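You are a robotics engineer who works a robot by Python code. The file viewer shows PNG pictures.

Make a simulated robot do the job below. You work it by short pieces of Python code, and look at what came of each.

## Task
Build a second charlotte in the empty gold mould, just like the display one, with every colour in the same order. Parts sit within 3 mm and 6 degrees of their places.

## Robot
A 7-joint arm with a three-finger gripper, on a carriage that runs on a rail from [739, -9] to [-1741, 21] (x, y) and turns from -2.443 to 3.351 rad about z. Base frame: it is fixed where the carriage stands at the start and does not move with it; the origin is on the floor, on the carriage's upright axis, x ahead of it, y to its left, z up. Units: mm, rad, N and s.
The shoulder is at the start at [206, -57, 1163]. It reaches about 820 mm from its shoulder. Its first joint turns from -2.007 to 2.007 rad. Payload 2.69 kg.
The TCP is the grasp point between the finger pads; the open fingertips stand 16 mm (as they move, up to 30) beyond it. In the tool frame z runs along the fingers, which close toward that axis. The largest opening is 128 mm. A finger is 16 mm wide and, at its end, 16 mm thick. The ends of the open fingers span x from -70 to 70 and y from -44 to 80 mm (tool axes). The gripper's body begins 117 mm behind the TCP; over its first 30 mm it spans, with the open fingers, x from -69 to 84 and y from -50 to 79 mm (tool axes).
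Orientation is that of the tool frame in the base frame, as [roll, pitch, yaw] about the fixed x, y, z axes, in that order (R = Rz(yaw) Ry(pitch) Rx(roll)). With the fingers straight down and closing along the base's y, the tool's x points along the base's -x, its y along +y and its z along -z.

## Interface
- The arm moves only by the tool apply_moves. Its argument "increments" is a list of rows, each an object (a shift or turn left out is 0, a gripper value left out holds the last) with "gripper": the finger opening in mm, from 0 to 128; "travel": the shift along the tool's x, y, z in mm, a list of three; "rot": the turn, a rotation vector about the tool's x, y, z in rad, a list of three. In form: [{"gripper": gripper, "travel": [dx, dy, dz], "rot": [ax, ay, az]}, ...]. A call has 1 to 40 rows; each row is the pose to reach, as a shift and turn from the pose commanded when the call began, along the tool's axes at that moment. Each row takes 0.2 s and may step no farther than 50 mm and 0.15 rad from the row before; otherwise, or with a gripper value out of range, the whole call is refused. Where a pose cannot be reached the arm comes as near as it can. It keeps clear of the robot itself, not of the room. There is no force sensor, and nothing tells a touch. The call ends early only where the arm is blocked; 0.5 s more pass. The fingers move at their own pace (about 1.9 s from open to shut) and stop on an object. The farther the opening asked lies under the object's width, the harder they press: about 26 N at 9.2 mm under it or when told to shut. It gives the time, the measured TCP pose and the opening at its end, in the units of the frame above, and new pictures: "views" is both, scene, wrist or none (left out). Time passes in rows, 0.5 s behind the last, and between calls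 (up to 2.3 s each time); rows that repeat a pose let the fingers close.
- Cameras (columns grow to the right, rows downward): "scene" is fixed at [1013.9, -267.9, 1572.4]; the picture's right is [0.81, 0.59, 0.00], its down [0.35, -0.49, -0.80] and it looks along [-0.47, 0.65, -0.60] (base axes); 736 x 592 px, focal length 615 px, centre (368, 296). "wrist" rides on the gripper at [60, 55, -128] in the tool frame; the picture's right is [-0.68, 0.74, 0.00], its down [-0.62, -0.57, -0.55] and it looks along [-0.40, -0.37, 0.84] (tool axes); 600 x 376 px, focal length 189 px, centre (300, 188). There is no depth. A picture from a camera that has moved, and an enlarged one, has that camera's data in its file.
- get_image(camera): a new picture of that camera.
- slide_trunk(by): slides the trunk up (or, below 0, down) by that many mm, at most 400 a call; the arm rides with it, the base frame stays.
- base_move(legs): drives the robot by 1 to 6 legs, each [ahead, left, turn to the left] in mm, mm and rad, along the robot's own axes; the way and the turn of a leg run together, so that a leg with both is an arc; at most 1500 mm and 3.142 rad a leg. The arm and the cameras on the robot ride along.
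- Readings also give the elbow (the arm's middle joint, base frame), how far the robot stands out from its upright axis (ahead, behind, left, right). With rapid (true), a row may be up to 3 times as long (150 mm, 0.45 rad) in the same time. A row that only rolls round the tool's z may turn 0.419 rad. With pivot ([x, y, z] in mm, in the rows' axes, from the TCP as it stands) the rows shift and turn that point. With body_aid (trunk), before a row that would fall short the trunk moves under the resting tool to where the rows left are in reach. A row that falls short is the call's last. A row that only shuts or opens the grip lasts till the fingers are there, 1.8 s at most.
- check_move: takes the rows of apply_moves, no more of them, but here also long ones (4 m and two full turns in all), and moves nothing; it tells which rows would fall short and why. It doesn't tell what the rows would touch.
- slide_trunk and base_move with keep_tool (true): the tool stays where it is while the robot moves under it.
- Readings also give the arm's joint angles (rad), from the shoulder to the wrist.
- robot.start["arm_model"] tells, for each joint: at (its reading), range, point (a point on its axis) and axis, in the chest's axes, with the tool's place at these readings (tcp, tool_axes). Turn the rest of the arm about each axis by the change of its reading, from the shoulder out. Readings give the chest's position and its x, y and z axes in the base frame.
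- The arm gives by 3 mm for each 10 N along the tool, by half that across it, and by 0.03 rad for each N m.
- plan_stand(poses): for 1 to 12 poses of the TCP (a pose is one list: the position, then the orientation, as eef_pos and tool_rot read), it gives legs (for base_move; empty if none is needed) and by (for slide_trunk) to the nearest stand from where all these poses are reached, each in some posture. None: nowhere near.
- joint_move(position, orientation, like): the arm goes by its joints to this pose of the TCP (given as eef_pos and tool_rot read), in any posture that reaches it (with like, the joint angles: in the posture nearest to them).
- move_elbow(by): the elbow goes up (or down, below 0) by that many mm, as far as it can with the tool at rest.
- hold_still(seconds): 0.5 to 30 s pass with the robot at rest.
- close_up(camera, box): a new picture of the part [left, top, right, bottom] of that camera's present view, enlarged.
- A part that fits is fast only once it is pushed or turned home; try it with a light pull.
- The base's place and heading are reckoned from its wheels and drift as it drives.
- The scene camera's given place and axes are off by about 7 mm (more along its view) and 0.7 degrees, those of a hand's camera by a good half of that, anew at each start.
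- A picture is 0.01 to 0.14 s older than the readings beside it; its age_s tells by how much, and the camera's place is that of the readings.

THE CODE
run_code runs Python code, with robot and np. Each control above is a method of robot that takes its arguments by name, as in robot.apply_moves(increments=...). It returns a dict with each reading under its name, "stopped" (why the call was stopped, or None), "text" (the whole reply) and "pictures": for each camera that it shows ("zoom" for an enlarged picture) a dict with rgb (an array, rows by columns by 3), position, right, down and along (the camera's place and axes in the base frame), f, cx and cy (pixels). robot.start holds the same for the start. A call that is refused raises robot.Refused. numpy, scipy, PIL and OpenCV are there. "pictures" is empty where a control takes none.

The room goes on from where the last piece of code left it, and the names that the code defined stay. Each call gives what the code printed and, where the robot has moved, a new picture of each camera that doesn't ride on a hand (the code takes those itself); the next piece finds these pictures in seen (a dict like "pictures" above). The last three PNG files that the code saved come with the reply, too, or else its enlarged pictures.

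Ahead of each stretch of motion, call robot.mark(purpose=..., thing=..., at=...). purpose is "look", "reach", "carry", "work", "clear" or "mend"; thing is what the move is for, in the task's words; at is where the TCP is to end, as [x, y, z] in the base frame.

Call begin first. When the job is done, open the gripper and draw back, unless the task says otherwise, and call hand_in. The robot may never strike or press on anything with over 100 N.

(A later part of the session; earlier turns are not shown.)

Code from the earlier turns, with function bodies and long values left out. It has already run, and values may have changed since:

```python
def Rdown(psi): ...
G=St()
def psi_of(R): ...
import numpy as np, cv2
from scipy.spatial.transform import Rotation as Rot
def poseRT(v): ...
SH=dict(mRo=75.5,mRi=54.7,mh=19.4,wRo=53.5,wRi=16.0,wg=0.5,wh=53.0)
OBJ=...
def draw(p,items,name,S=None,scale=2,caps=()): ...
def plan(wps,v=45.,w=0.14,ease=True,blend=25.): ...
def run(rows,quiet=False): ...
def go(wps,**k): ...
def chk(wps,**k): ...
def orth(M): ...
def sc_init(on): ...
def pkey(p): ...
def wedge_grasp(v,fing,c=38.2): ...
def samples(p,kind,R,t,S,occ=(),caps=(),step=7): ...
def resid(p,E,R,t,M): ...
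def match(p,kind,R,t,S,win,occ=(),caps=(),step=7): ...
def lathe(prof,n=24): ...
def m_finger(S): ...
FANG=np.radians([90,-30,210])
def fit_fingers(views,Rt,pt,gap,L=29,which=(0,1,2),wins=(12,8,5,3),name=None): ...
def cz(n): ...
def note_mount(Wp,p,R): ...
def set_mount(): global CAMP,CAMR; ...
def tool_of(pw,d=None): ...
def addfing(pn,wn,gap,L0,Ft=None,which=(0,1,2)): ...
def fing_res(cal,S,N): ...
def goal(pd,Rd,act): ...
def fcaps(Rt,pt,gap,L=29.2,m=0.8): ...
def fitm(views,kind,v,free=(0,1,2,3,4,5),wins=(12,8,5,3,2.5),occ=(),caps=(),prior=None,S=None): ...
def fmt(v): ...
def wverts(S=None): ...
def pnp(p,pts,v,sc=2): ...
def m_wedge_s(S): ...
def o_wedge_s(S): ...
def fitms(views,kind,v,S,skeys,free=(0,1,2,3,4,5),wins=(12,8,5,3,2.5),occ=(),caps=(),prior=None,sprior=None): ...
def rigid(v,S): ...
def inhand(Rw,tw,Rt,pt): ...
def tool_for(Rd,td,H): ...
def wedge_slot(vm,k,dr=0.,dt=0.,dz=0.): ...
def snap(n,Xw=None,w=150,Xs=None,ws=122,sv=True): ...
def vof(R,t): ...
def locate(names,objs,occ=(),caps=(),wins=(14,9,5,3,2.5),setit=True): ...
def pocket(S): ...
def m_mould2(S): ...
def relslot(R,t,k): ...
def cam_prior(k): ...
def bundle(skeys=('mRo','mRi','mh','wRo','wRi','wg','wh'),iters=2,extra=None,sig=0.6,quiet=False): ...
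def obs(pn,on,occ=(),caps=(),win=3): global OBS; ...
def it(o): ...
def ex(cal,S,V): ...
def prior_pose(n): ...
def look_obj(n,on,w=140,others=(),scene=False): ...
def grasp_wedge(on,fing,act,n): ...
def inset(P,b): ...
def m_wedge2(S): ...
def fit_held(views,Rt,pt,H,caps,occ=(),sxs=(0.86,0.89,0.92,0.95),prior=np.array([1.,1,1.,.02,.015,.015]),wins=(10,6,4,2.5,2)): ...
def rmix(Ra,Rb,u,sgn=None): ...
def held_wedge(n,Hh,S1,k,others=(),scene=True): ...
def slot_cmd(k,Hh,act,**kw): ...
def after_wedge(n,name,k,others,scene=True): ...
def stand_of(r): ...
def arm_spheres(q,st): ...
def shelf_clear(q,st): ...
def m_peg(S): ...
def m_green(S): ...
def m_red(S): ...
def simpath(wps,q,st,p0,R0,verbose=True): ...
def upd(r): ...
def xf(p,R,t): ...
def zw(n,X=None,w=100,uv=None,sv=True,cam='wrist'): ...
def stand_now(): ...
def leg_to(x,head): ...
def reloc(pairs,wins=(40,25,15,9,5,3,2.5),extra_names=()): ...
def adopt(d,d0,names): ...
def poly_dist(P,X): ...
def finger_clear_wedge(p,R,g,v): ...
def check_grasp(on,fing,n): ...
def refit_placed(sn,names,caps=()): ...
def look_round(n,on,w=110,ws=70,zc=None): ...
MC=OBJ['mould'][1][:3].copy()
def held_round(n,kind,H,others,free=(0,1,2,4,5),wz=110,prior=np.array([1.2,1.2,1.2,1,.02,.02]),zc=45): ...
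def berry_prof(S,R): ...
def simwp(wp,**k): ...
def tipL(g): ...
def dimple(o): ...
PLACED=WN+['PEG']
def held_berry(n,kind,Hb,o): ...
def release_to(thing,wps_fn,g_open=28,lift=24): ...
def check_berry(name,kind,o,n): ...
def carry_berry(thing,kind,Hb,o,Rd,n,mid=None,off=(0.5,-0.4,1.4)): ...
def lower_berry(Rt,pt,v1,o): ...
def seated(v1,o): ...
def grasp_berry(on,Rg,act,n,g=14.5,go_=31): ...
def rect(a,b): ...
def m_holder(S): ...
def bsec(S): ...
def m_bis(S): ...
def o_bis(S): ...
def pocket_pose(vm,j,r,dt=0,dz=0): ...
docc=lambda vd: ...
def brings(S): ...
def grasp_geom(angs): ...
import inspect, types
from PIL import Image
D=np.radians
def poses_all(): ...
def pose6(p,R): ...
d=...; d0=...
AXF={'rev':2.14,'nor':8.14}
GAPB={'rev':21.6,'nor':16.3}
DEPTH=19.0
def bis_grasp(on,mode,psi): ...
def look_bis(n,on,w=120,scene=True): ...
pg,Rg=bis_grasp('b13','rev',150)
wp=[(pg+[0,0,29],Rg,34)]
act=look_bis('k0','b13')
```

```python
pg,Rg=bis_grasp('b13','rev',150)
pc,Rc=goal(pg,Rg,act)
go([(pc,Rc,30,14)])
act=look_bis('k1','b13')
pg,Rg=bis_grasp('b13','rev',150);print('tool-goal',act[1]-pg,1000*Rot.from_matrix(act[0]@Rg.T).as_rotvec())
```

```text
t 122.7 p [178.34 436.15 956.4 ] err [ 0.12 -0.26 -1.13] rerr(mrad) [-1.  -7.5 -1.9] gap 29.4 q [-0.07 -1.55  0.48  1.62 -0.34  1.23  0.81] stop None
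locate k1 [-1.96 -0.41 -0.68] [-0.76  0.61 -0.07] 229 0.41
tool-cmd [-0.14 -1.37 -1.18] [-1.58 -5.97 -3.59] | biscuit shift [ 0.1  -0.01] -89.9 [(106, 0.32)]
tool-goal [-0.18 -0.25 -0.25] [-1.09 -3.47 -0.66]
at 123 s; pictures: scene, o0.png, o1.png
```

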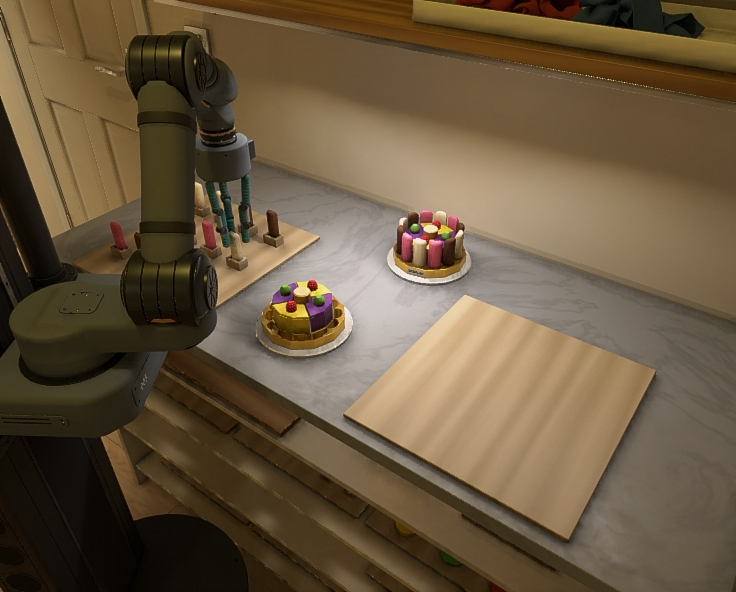

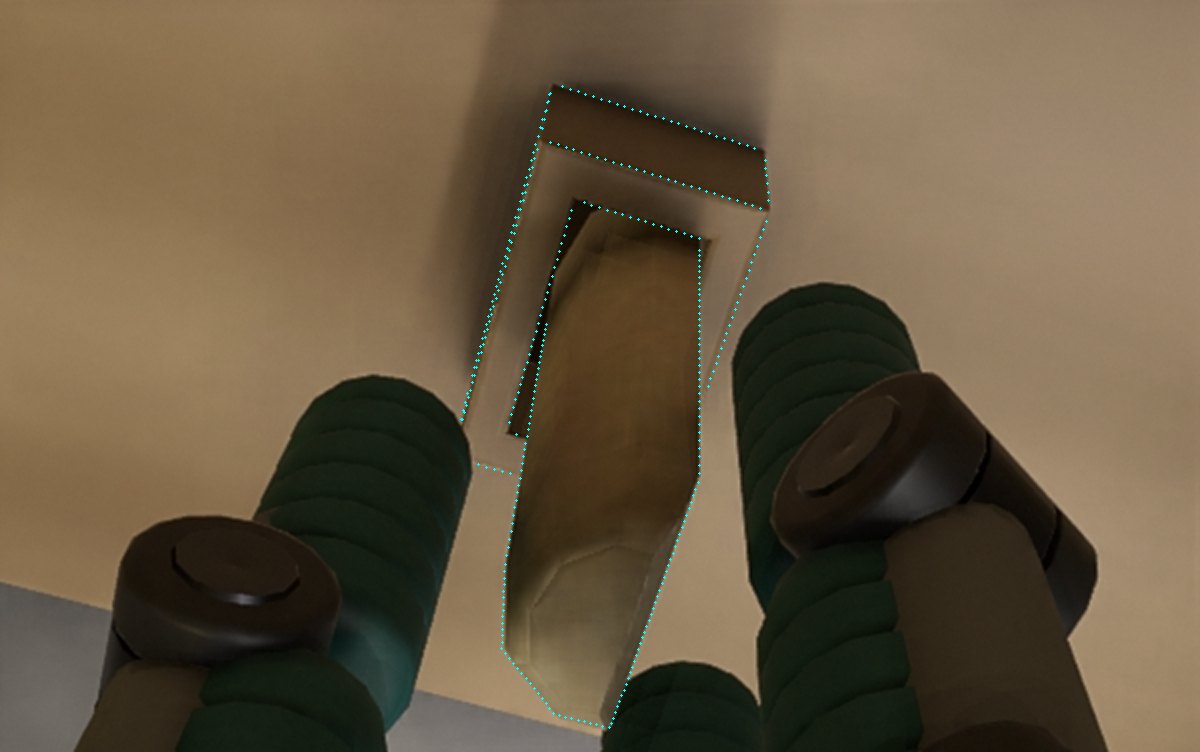

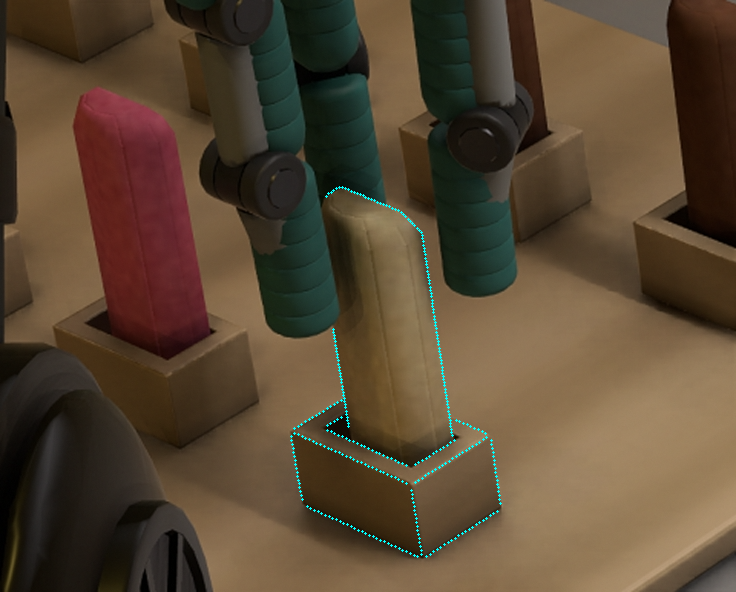

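```python
run([(G.cp,G.cR,16)])
def gripped(n,on):
    h='h'+on[1:];X=OBJ[on][1][:3]+[0,0,40]
    snap(n,X,130,Xs=X+[0,0,15],ws=80,sv=False)
    Rt,pt=prior_pose(n);caps=fcaps(Rt,pt,G.gap,m=1.5)
    Rt,pt=locate([n],[h],occ=[it(on)],caps=caps,wins=(16,10,6,4,3,2.5));caps=fcaps(Rt,pt,G.gap,m=1.)
    v,e=fitm([cz(n),cz(n+'s')],'bis',OBJ[on][1],free=(0,1,2,3,4,5),wins=(12,8,5,3,2.5),caps=caps,occ=[it(h)],prior=np.array([1,1,.4,.05,.04,.04]))
    H=inhand(*poseRT(v),Rt,pt)
    print('tool-cmd',pt-G.cp,'gap',G.gap,'| biscuit shift',(v-OBJ[on][1])[:3],np.degrees(v[3:]).round(1),e,'in hand',H[1])
    draw(cz(n),[('bis',*poseRT(v)),it(h)],'o0.png',caps=caps);draw(cz(n+'s'),[('bis',*poseRT(v)),it(h)],'o1.png',caps=caps,scale=1)
    return Rt,pt,H,v
Rt,pt,Hb,vb=gripped('k2','b13')
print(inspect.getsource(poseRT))
```

```text
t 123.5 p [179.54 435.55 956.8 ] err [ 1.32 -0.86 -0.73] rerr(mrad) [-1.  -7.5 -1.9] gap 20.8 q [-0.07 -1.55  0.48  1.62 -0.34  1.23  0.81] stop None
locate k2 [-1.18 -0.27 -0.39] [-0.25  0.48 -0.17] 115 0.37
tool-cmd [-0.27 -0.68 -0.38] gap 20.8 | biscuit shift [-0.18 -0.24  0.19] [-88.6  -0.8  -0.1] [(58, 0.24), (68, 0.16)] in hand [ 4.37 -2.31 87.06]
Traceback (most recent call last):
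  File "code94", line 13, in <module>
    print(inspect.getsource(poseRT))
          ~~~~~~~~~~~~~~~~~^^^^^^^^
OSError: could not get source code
at 124 s; pictures: scene, o0.png, o1.png
```

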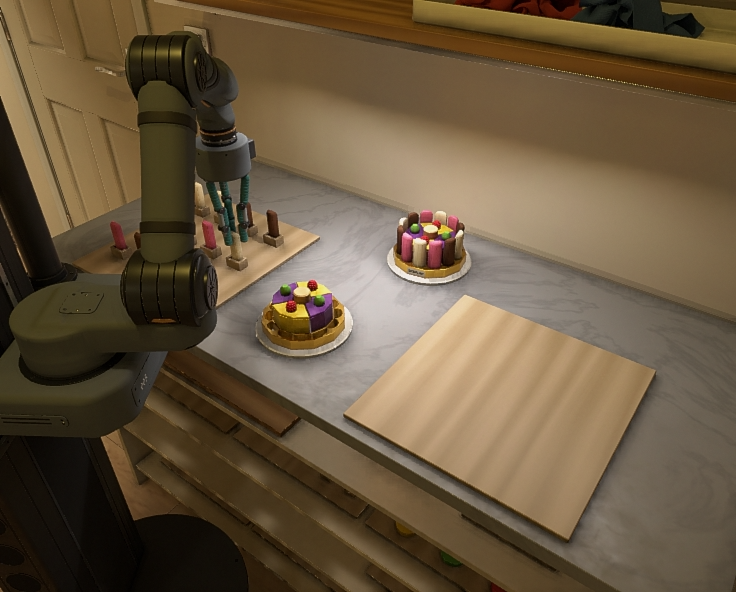

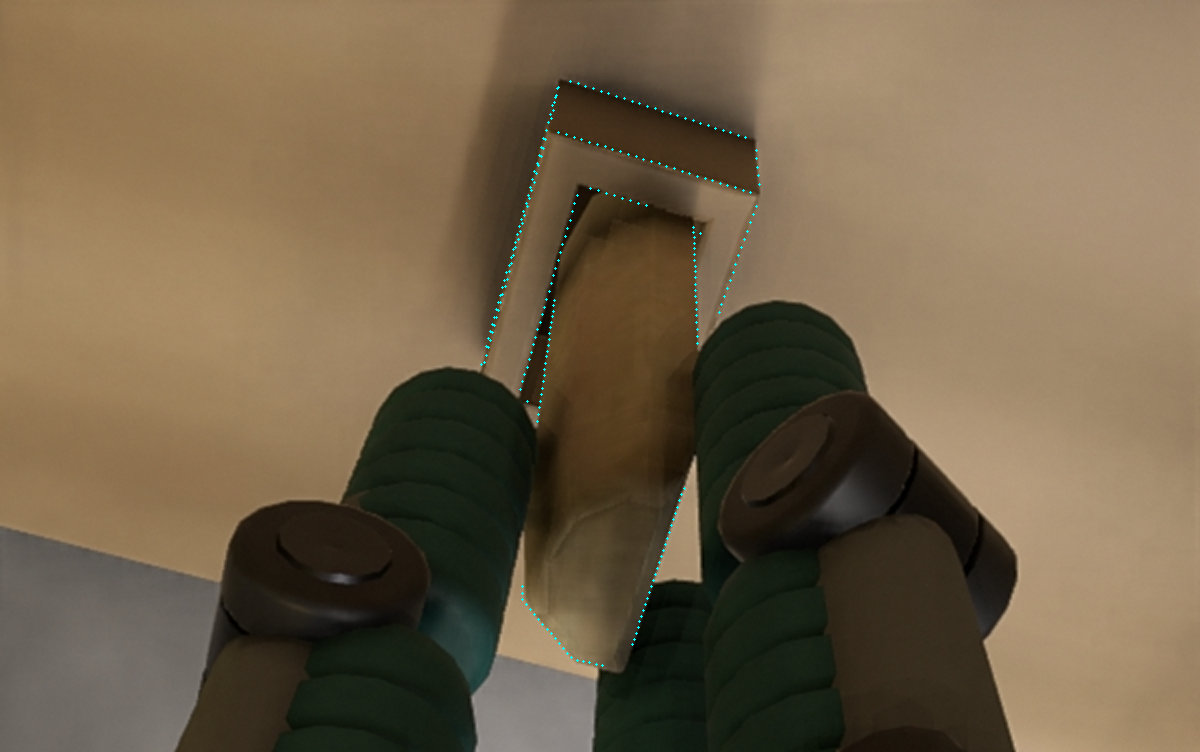

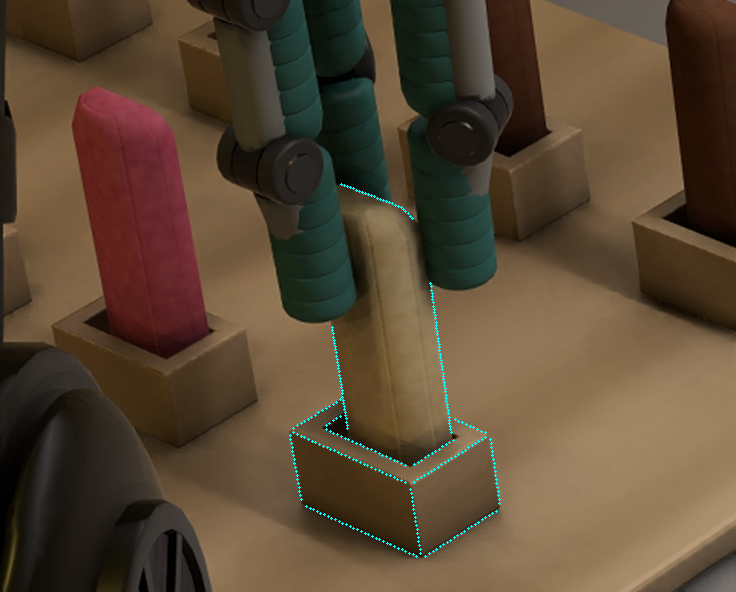

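```python
def seat(j,dr=0,dt=0,dz=0): return pocket_pose(OBJ['mould'][1],j,SH['br']+dr,dt,0.4+dz)
def bis_tool(j,H,dr=0,dt=0,dz=0):
    Rd,td=seat(j,dr,dt,dz);return tool_for(Rd,td,H)
ph,Rh=bis_tool(0,Hb,dr=2,dz=84)
print(ph,np.degrees(psi_of(Rh)))
p0=G.cp.copy();R0=G.cR.copy()
wp=[(p0+[0,0,26],R0,None,14),(p0+[25,-4,68],rmix(R0,Rh,.12),None,32),(p0+[100,-18,90],rmix(R0,Rh,.35),None),(np.r_[ph[:2]+(p0[:2]-ph[:2])*.12,1046],rmix(R0,Rh,.9),None),(ph,Rh,None,30)]
simwp(wp);r=chk(wp)
```

```text
[ 471.98  376.39 1042.06] -112.86791822327942
sim: shelf 79 err 0.0 q [ 0.37 -1.21  0.17  1.72 -0.42  1.48 -1.75]
every row is in reach
at 124 s; pictures: scene
```

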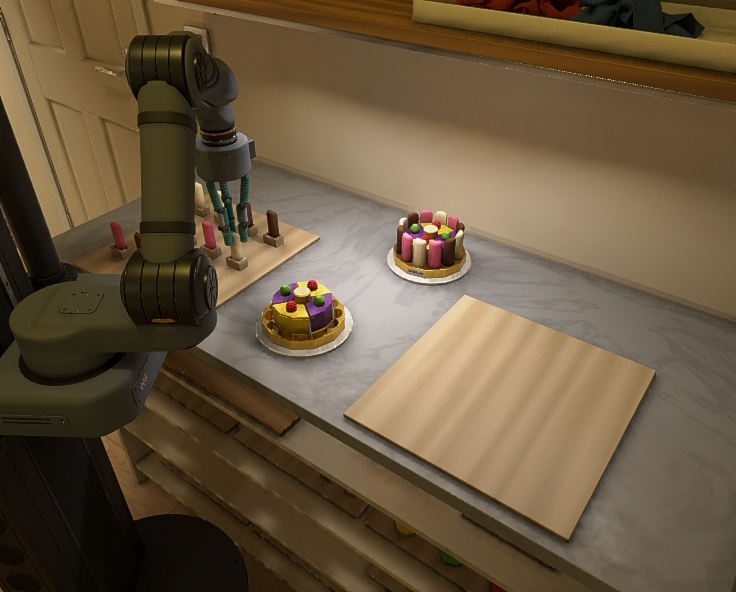

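```python
robot.mark(purpose='carry',thing='cream biscuit',at=[float(x) for x in bis_tool(0,Hb)[0]])
go(wp[:3])
n='k3';X=G.p+G.R@[0,0,55]
snap(n,X,120,Xs=X,ws=80,sv=False)
Rt,pt=prior_pose(n);caps=fcaps(Rt,pt,G.gap,m=1.)
v0=vof(Rt@Hb[0],pt+Rt@Hb[1])
draw(cz(n),[('bis',*poseRT(v0))],'o0.png',caps=caps);draw(cz(n+'s'),[('bis',*poseRT(v0))],'o1.png',caps=caps,scale=2)
```

```text
t 125.7 p [ 277.95  417.79 1047.4 ] err [-0.27 -0.62 -0.13] rerr(mrad) [ 2.1 -3.1  1.4] gap 17.4 q [ 0.01 -1.41  0.2   1.66 -0.44  1.52 -0.11] stop None
at 126 s; pictures: scene, o0.png, o1.png
```

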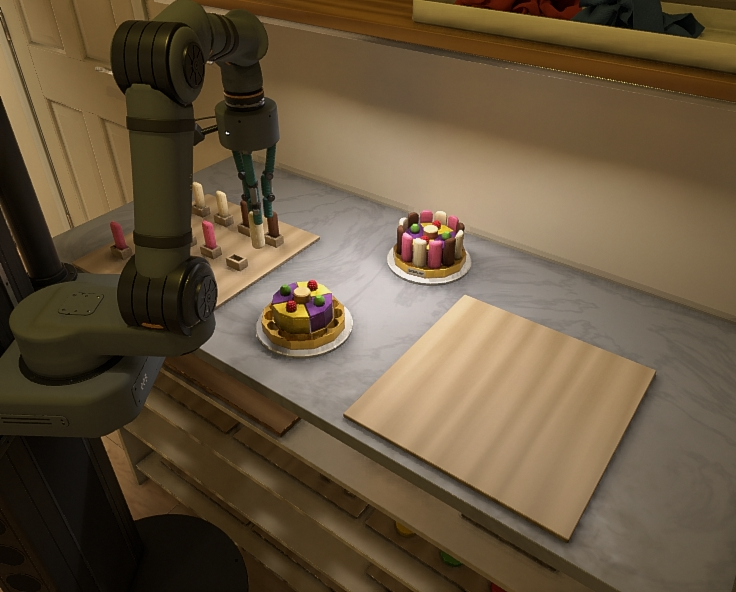

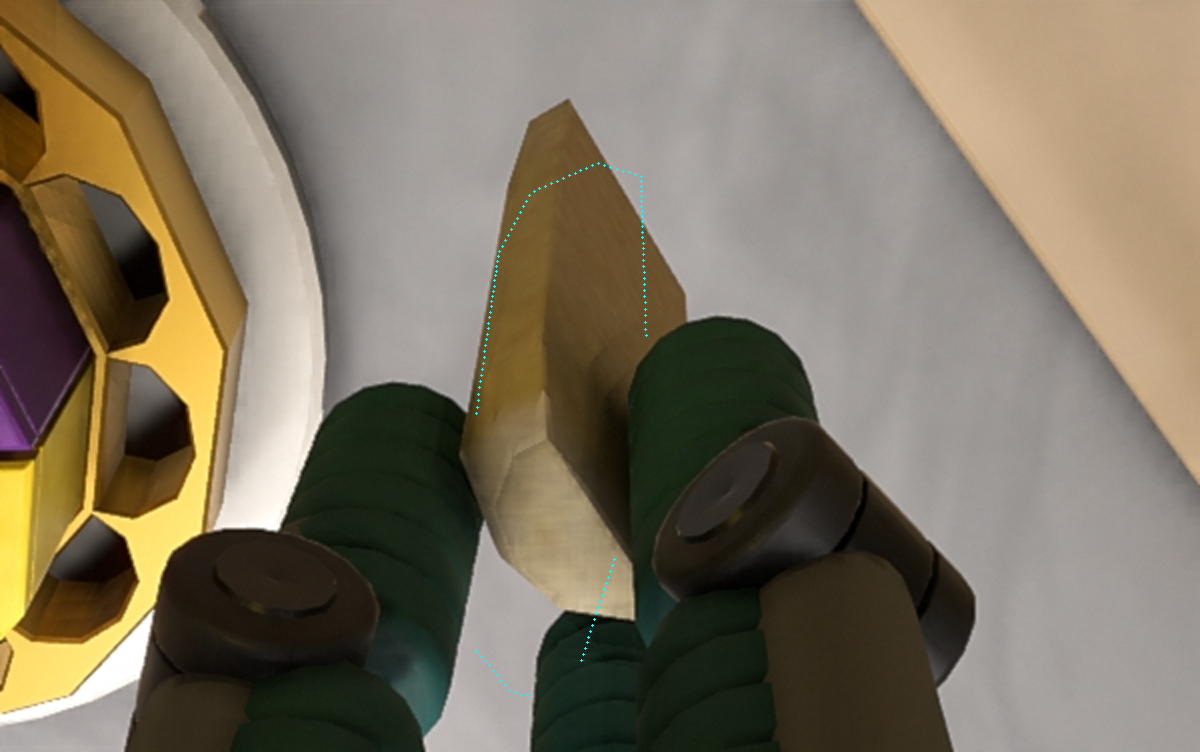

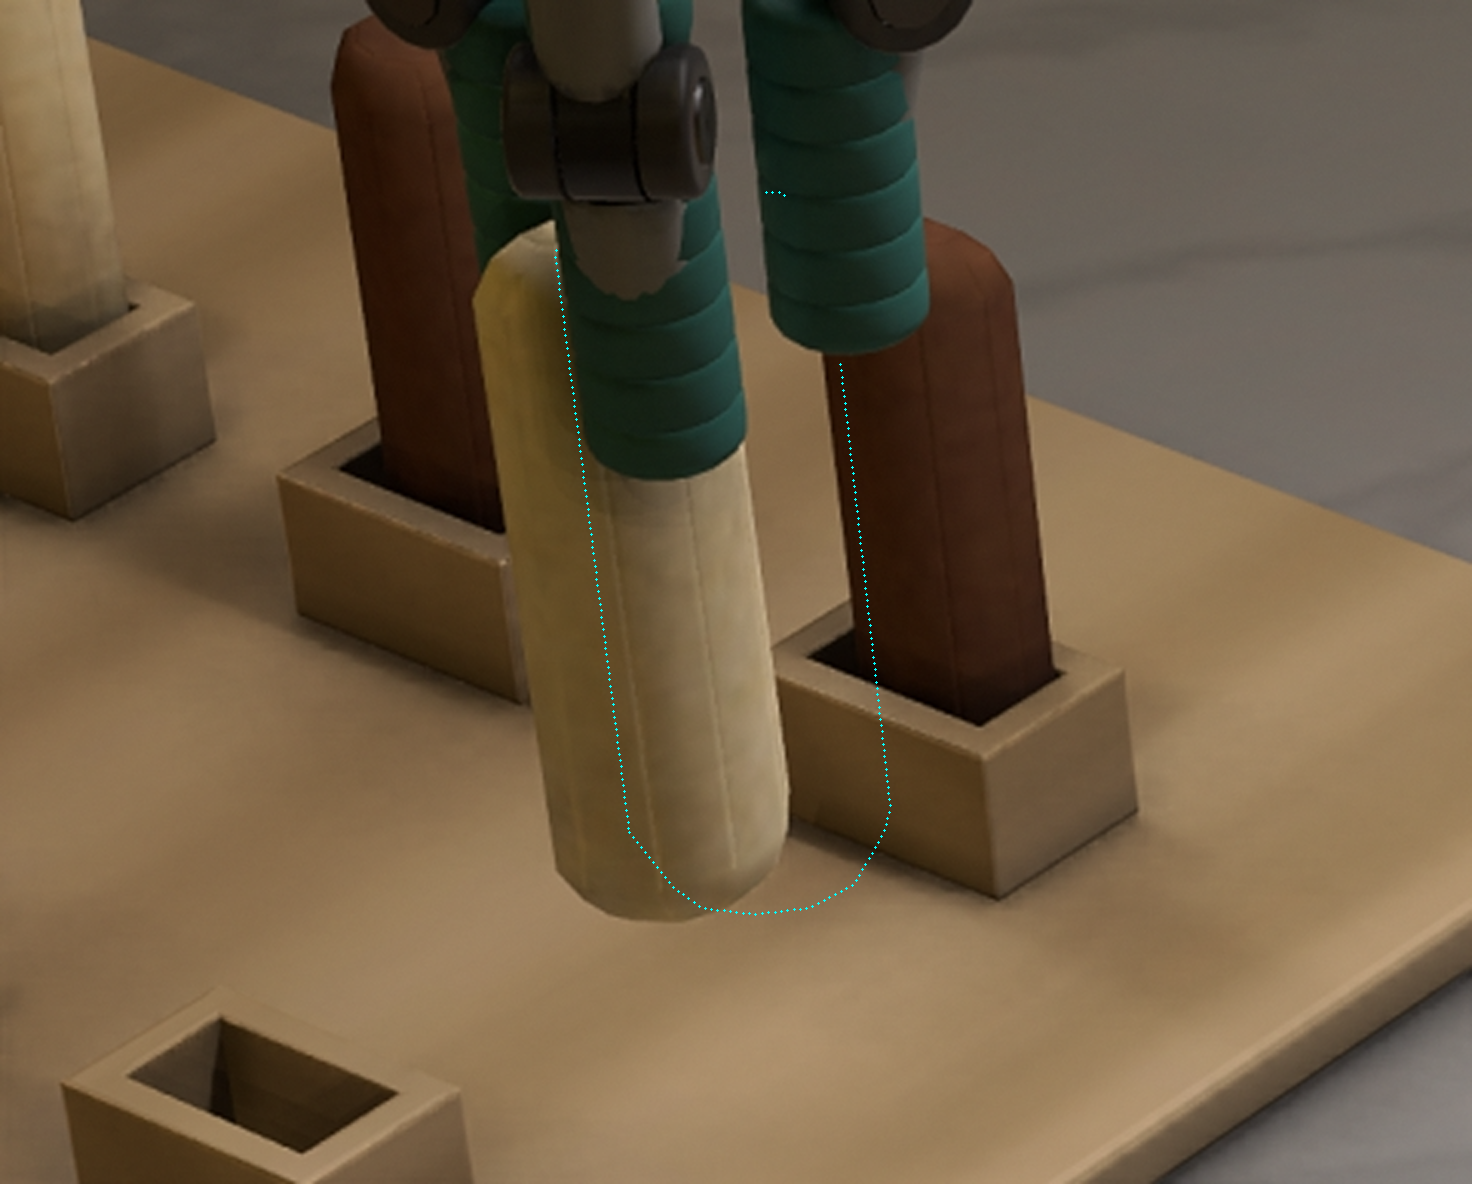

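```python
best=[]
for dy in (-60,-45,-30,30,45):
    for off in ([0,0],[-5,-5],[-8,-3],[-3,-8],[-9,-7]):
        v=v0.copy();v[3]+=D(dy);v[:2]+=off
        try:
            v,e=fitm([cz('k3'),cz('k3s')],'bis',v,wins=(30,20,12,8,5,3,2.5),caps=caps,prior=np.array([5,5,2,.3,.05,.05]))
            best.append((e,v))
        except Exception as ex_: pass
best.sort(key=lambda b:-sum(x[0]/(0.3+(x[1] or 9)) for x in b[0]))
for e,v in best[:6]: print(e,v[:3].round(1),np.degrees(v[3:]).round(1))
v=best[0][1];print('v0',v0[:3],np.degrees(v0[3:]))
draw(cz('k3'),[('bis',*poseRT(v))],'o0.png',caps=caps);draw(cz('k3s'),[('bis',*poseRT(v))],'o1.png',caps=caps,scale=2)
```

```text
[(58, 0.13), (160, 0.16)] [274.8 411.4 959.7] [-8.8  0.6 -0.1]
[(58, 0.13), (159, 0.16)] [274.8 411.4 959.7] [-8.8  0.6 -0.1]
[(58, 0.13), (159, 0.16)] [274.8 411.4 959.7] [-8.8  0.6 -0.1]
[(78, 0.38), (157, 0.16)] [275.6 410.8 960.2] [-8.5 -0.2 -1.1]
[(78, 0.38), (157, 0.16)] [275.6 410.8 960.2] [-8.5 -0.2 -1.1]
[(78, 0.39), (157, 0.16)] [275.6 410.8 960.2] [-8.5 -0.2 -1.1]
v0 [280.76 413.68 960.49] [-54.51  -0.43  -0.17]
at 126 s; pictures: o0.png, o1.png
```

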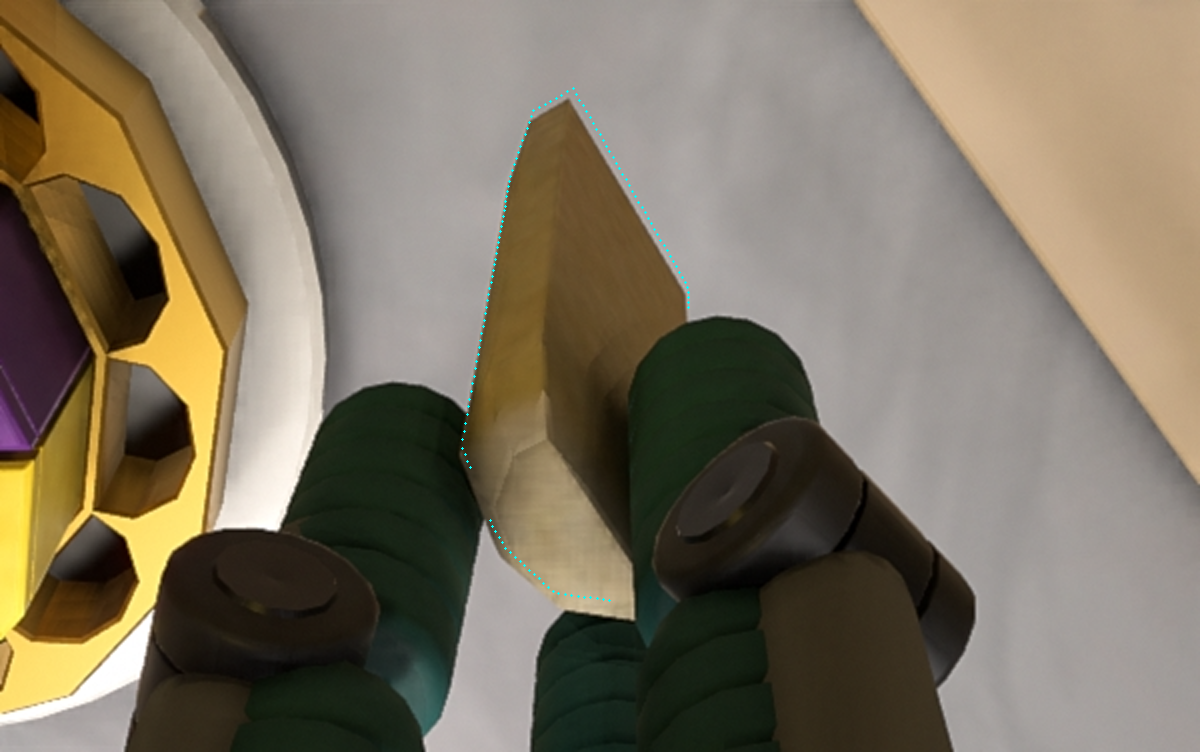

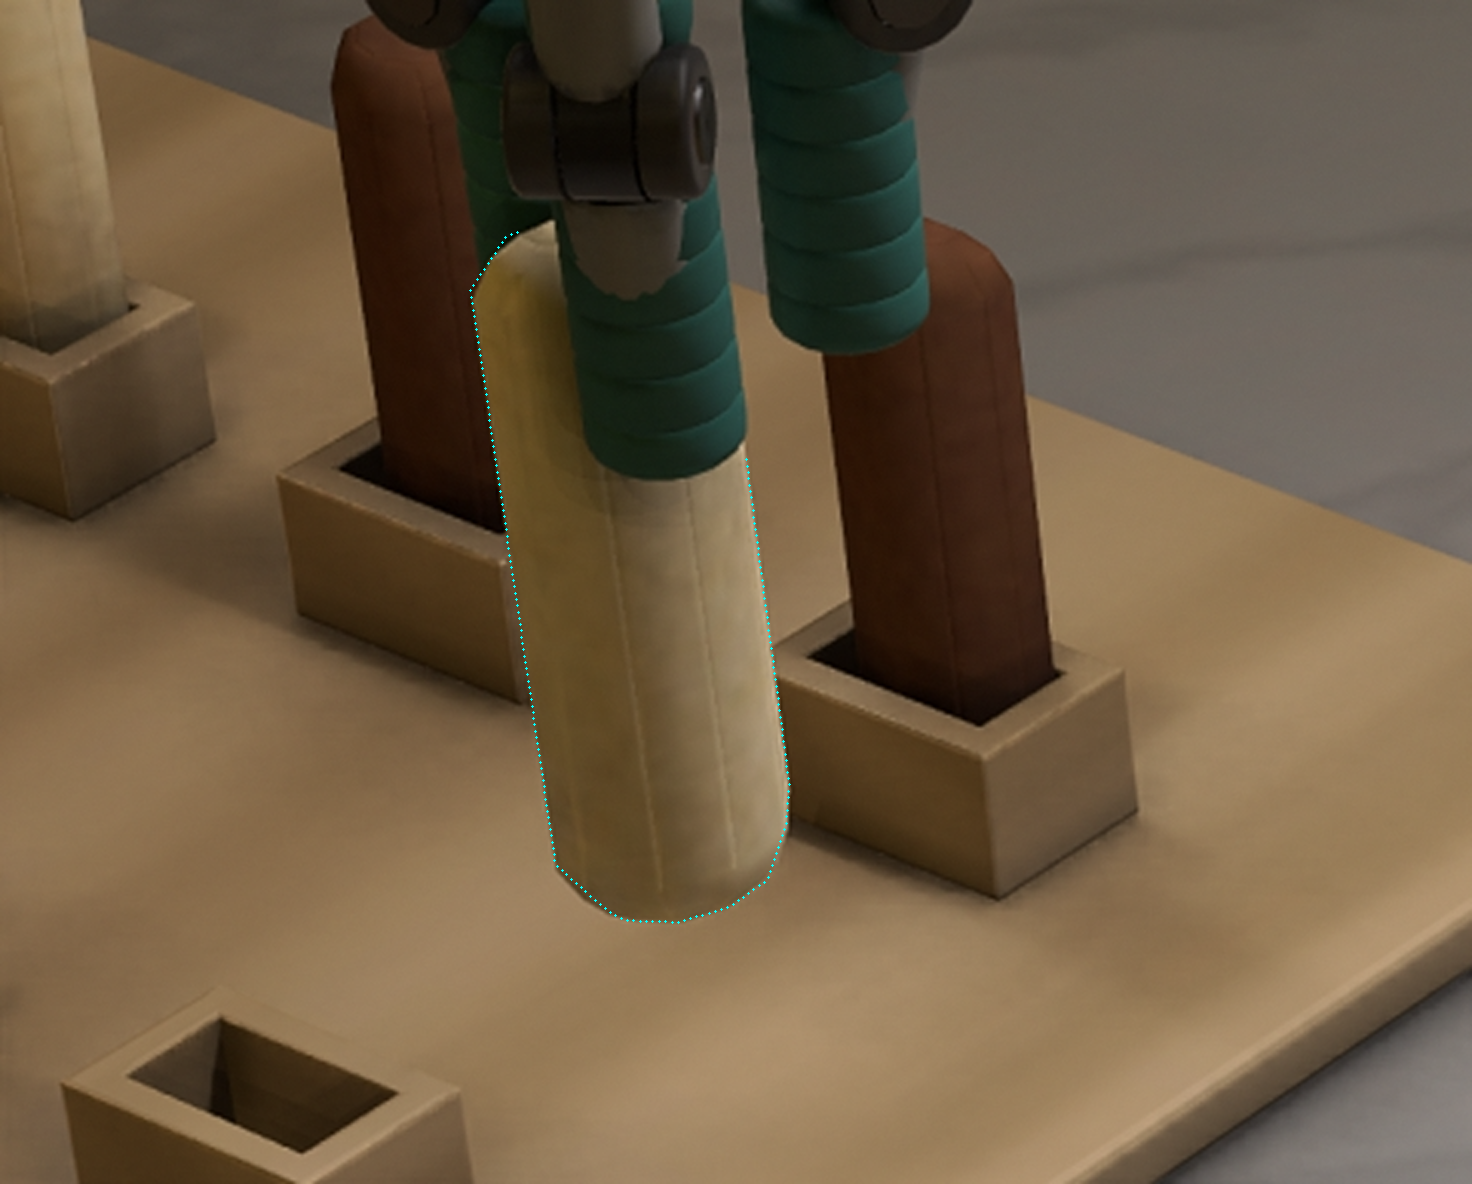

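```python
def fingers_in(v,Rt,pt,gap):
    R,t=poseRT(v);return np.array([(R.T@(pt+Rt@np.array([(gap/2+8)*np.cos(a),(gap/2+8)*np.sin(a),tipL(gap)])-t))+[6.5,0,0] for a in FANG]).round(1)
print(fingers_in(v,Rt,pt,G.gap))
robot.mark(purpose='mend',thing='cream biscuit',at=[float(x) for x in G.p])
run([(G.cp,G.cR,10)])
n='k4';X=G.p+G.R@[0,0,55]
snap(n,X,120,Xs=X,ws=80,sv=False)
Rt,pt=prior_pose(n);caps=fcaps(Rt,pt,G.gap,m=1.)
draw(cz(n),[('bis',*poseRT(v))],'o0.png',caps=caps);draw(cz(n+'s'),[('bis',*poseRT(v))],'o1.png',caps=caps,scale=1)
```

```text
[[-7.3  3.5 59.7]
 [20.4 -5.  59.7]
 [13.9 23.2 59.6]]
t 126.3 p [ 277.85  417.69 1047.4 ] err [-0.37 -0.72 -0.13] rerr(mrad) [ 2.1 -3.1  1.4] gap 17.4 q [ 0.01 -1.41  0.2   1.66 -0.44  1.52 -0.11] stop None
at 126 s; pictures: scene, o0.png, o1.png
```

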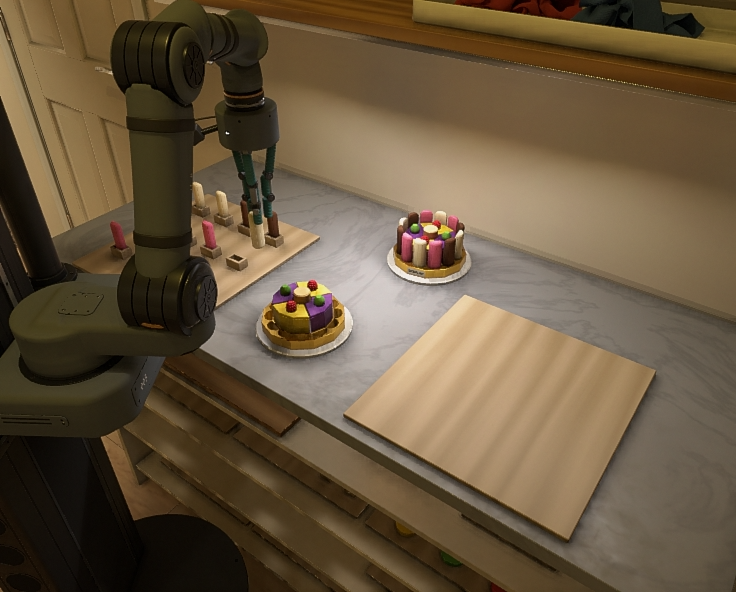

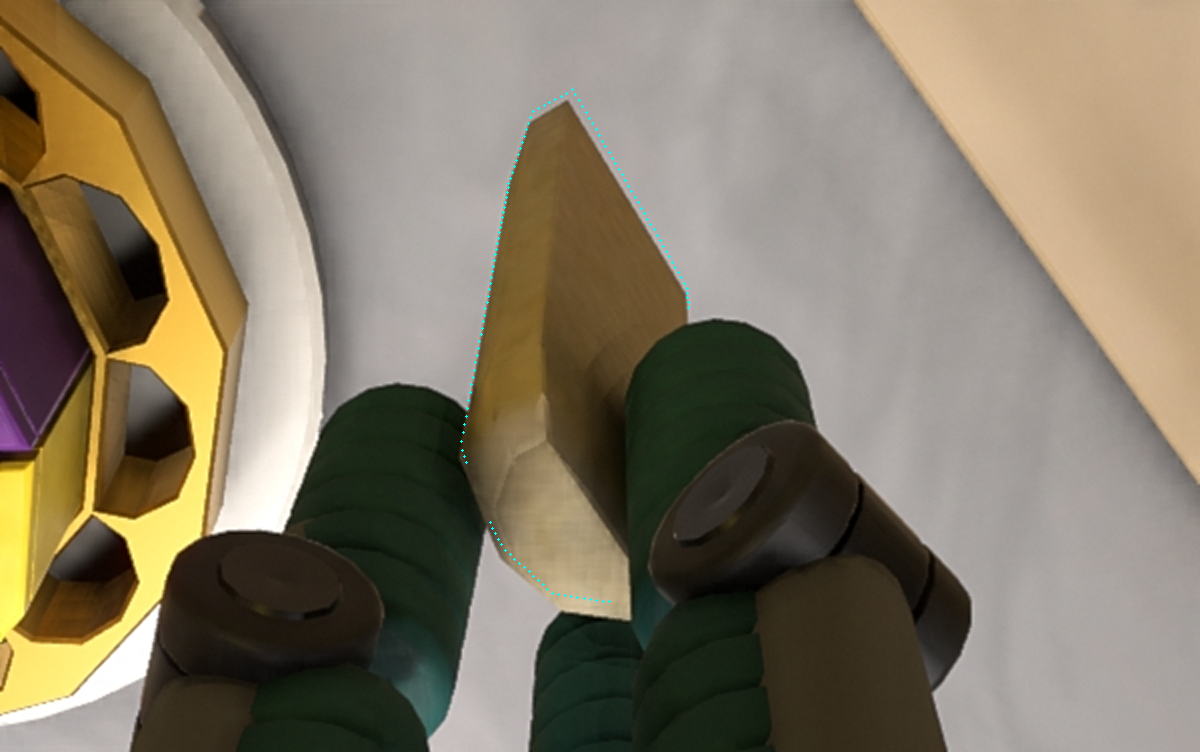

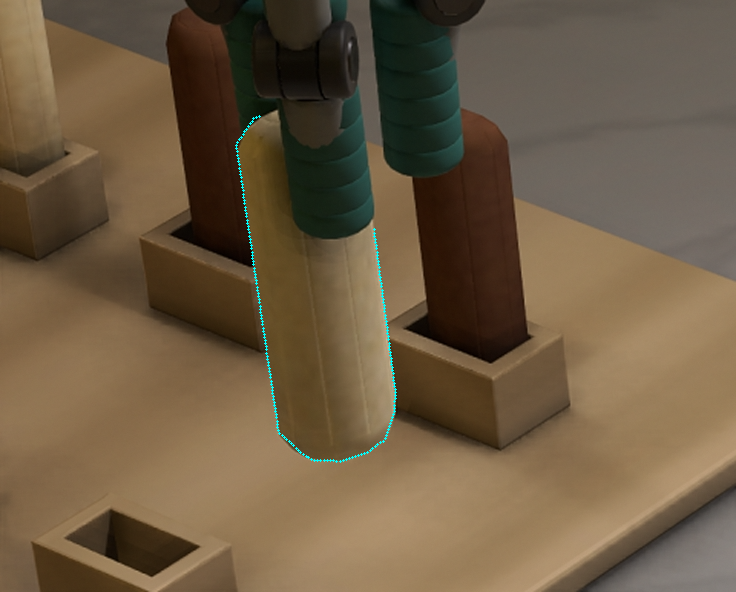

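```python
v,e=fitm([cz('k4')],'bis',v,wins=(10,6,4,2.5),caps=caps,prior=np.array([1,1,.5,.03,.01,.01]));print(e,fmt(v));print(fingers_in(v,Rt,pt,G.gap))
Hb=inhand(*poseRT(v),Rt,pt)
p1,R1=bis_tool(0,Hb,dr=1,dz=86);p2,_=bis_tool(0,Hb,dr=3,dz=62);p3,_=bis_tool(0,Hb,dr=0.8,dz=26)
wp=[(p1,R1,None,40),(p2,R1,None,20),(p3+[0,0,1],R1,None,20)];simwp(wp)
for p_,R_,g_ in plan(wp): print((p_+R_@Hb[1]-MC).round(1),end=' ')
robot.mark(purpose='carry',thing='cream biscuit',at=[float(x) for x in bis_tool(0,Hb,dz=13)[0]])
go(wp)
def relseat(v,j):
    R,t=poseRT(v);Rd,td=seat(j);return Rd.T@(t-td),np.degrees(Rot.from_matrix(Rd.T@R).as_rotvec())
def held_bis(n,H,j,prior=np.array([1.5,1.5,.8,.05,.03,.03]),wins=(12,8,5,3,2.5)):
    Xb=G.p+G.R@H[1]
    snap(n,np.r_[(MC[:2]+Xb[:2])/2,905],200,Xs=np.r_[(MC[:2]+Xb[:2])/2,925],ws=122,sv=False);zw(n+'z',Xb+[0,0,28],100,sv=False)
    Rt,pt=prior_pose(n);caps=fcaps(Rt,pt,G.gap,m=2)
    Rt,pt=locate([n,n+'z'],['mould']+PLACED,occ=[('bis',Rt@H[0],pt+Rt@H[1])],caps=caps);caps=fcaps(Rt,pt,G.gap)
    occ=[it(o) for o in ['mould']+PLACED];views=[cz(n+'z'),cz(n+'s')]
    v1,e=fitm(views,'bis',vof(Rt@H[0],pt+Rt@H[1]),caps=caps,occ=occ,wins=wins,prior=prior)
    H2=inhand(*poseRT(v1),Rt,pt);a,b=relseat(v1,j)
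    print('tool-cmd',pt-G.cp,e,'| vs seat (r,t,z)',a,'deg',b,'| in hand change',H2[1]-H[1],np.degrees(Rot.from_matrix(H2[0]@H[0].T).as_rotvec()),'tips z',round(pt[2]-tipL(G.gap),1),'sd',G.sd[:3])
    for i,p in enumerate(views): draw(p,[('bis',*poseRT(v1))]+occ,'o%d.png'%i,caps=caps)
    return Rt,pt,H2,v1
Rt,pt,H2,v1=held_bis('k5',Hb,0)
```

```text
[(87, 0.11)] [275.73 412.17 959.72] [-7.81  0.47 -0.26]
[[-7.9  2.7 59.7]
 [19.6 -6.2 59.6]
 [13.6 22.1 59.5]]
sim: shelf 96 err 0.0 q [ 0.39 -1.24  0.27  1.84 -0.33  1.23 -0.84]
[-124.9   43.4   89. ] [-91.3  37.2  88.6] [-53.7  30.4  88. ] [-16.   23.5  87.5] [21.7 16.7 87. ] [59.3  9.9 86.4] [64.   9.5 69.2] [63.8  9.5 50.3] [62.8  9.3 33.4] [62.4  9.3 27.4] t 128.8 p [475.86 383.56 984.2 ] err [ 0.19  0.3  -1.48] rerr(mrad) [-2.3 -1.3  0. ] gap 17.4 q [ 0.38 -1.22  0.26  1.85 -0.33  1.22 -0.84] stop None
locate k5 [-2.09 -2.06 -0.91] [-0.28  0.25  1.06] 1342 0.63
tool-cmd [-0.06  0.34 -2.23] [(97, 0.15), (92, 0.26)] | vs seat (r,t,z) [ 0.71  0.08 25.08] deg [-0.15  0.03 -0.1 ] | in hand change [ 0.15  0.17 -0.3 ] [-0.09  0.08  0.1 ] tips z 955.3 sd [0.05 0.08 0.17]
at 129 s; pictures: scene, o0.png, o1.png
```

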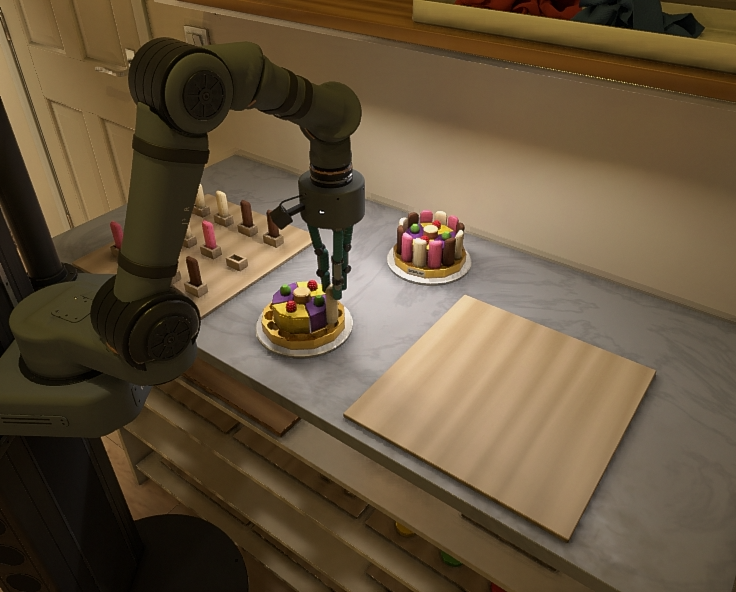

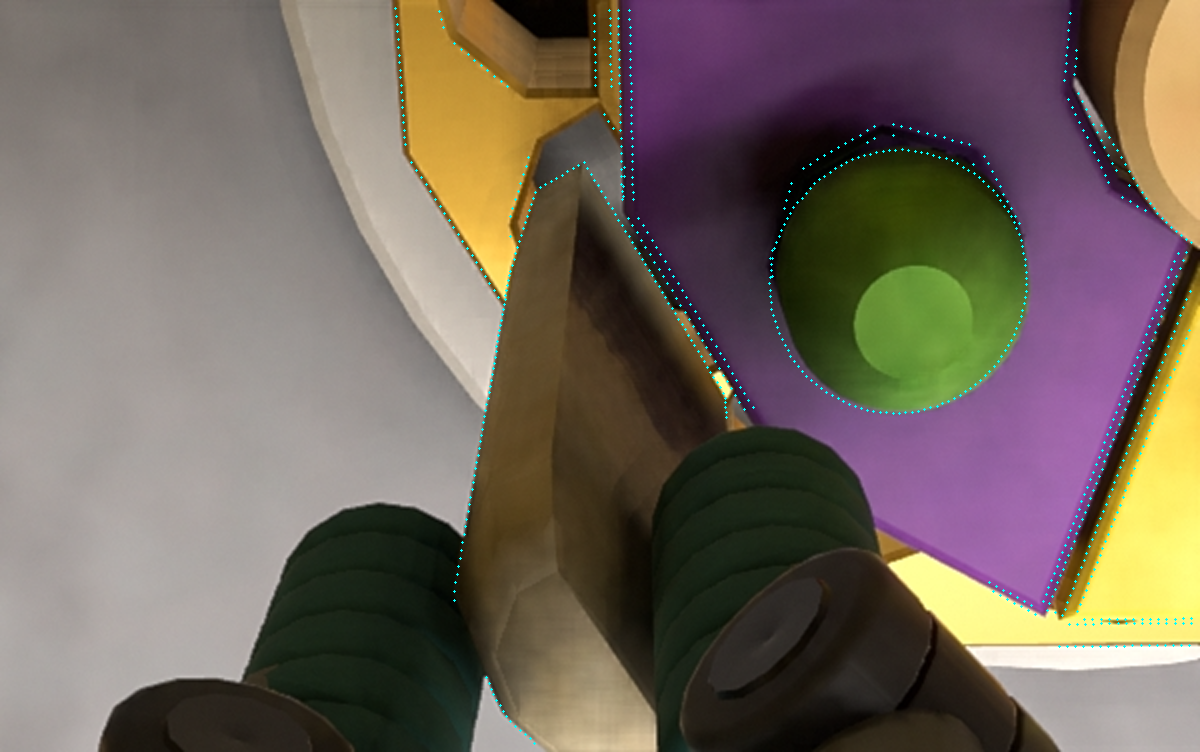

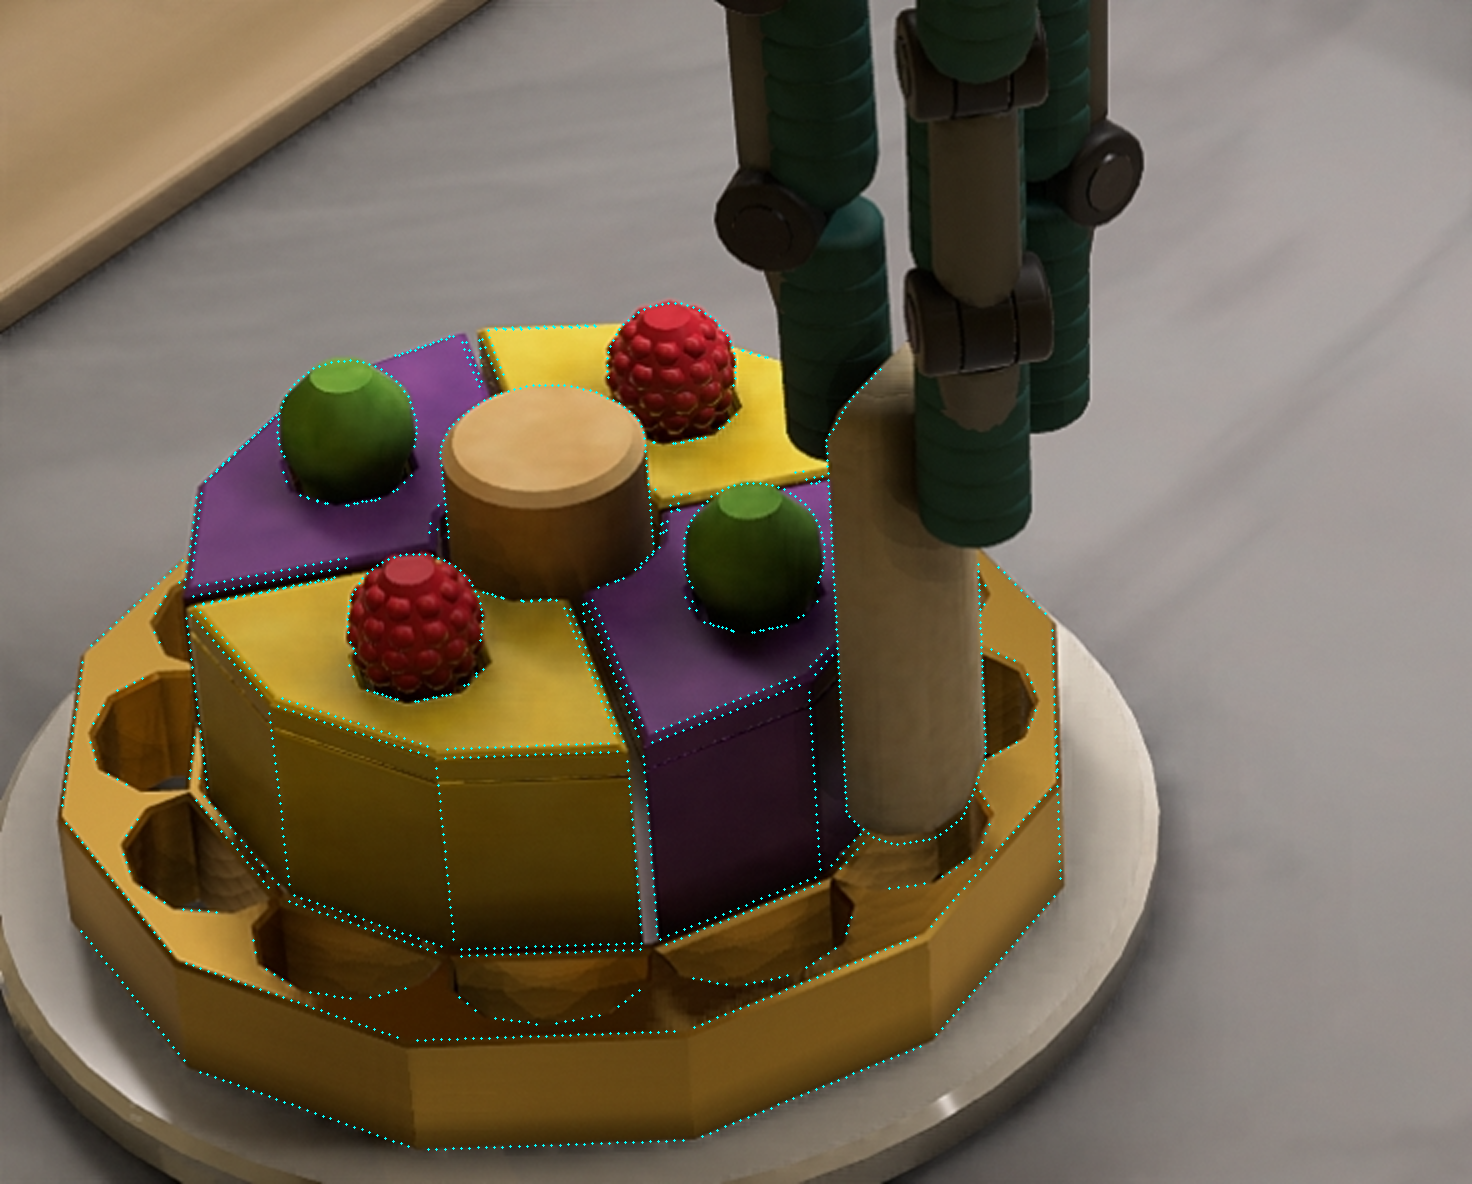

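```python
def to_seat(j,H,act,dz,dr=0,dt=0):
    pd,Rd=bis_tool(j,H,dr,dt,dz);return goal(pd,Rd,act)
pc,Rc=to_seat(0,H2,(Rt,pt),13.1)
print(pc-G.cp)
go([(pc,Rc,None,6)])
Rt,pt,H2,v1=held_bis('k6',H2,0)
```

```text
[ -0.72  -0.41 -11.96]
t 129.9 p [475.26 381.66 971.5 ] err [ 0.31 -1.19 -2.21] rerr(mrad) [-5.6 -2.4 -1.7] gap 17.4 q [ 0.38 -1.23  0.28  1.88 -0.31  1.16 -0.82] stop None
locate k6 [-0.97 -2.   -1.03] [0.17 1.04 1.02] 1292 0.64
tool-cmd [-0.95 -0.02 -2.34] [(41, 0.07), (64, 0.11)] | vs seat (r,t,z) [-0.96 -0.54 13.16] deg [-0.08 -0.06 -0.48] | in hand change [-0.01  0.01 -0.16] [ 0.09 -0.12  0.38] tips z 943.2 sd [0.1  0.14 0.37]
at 130 s; pictures: scene, o0.png, o1.png
```

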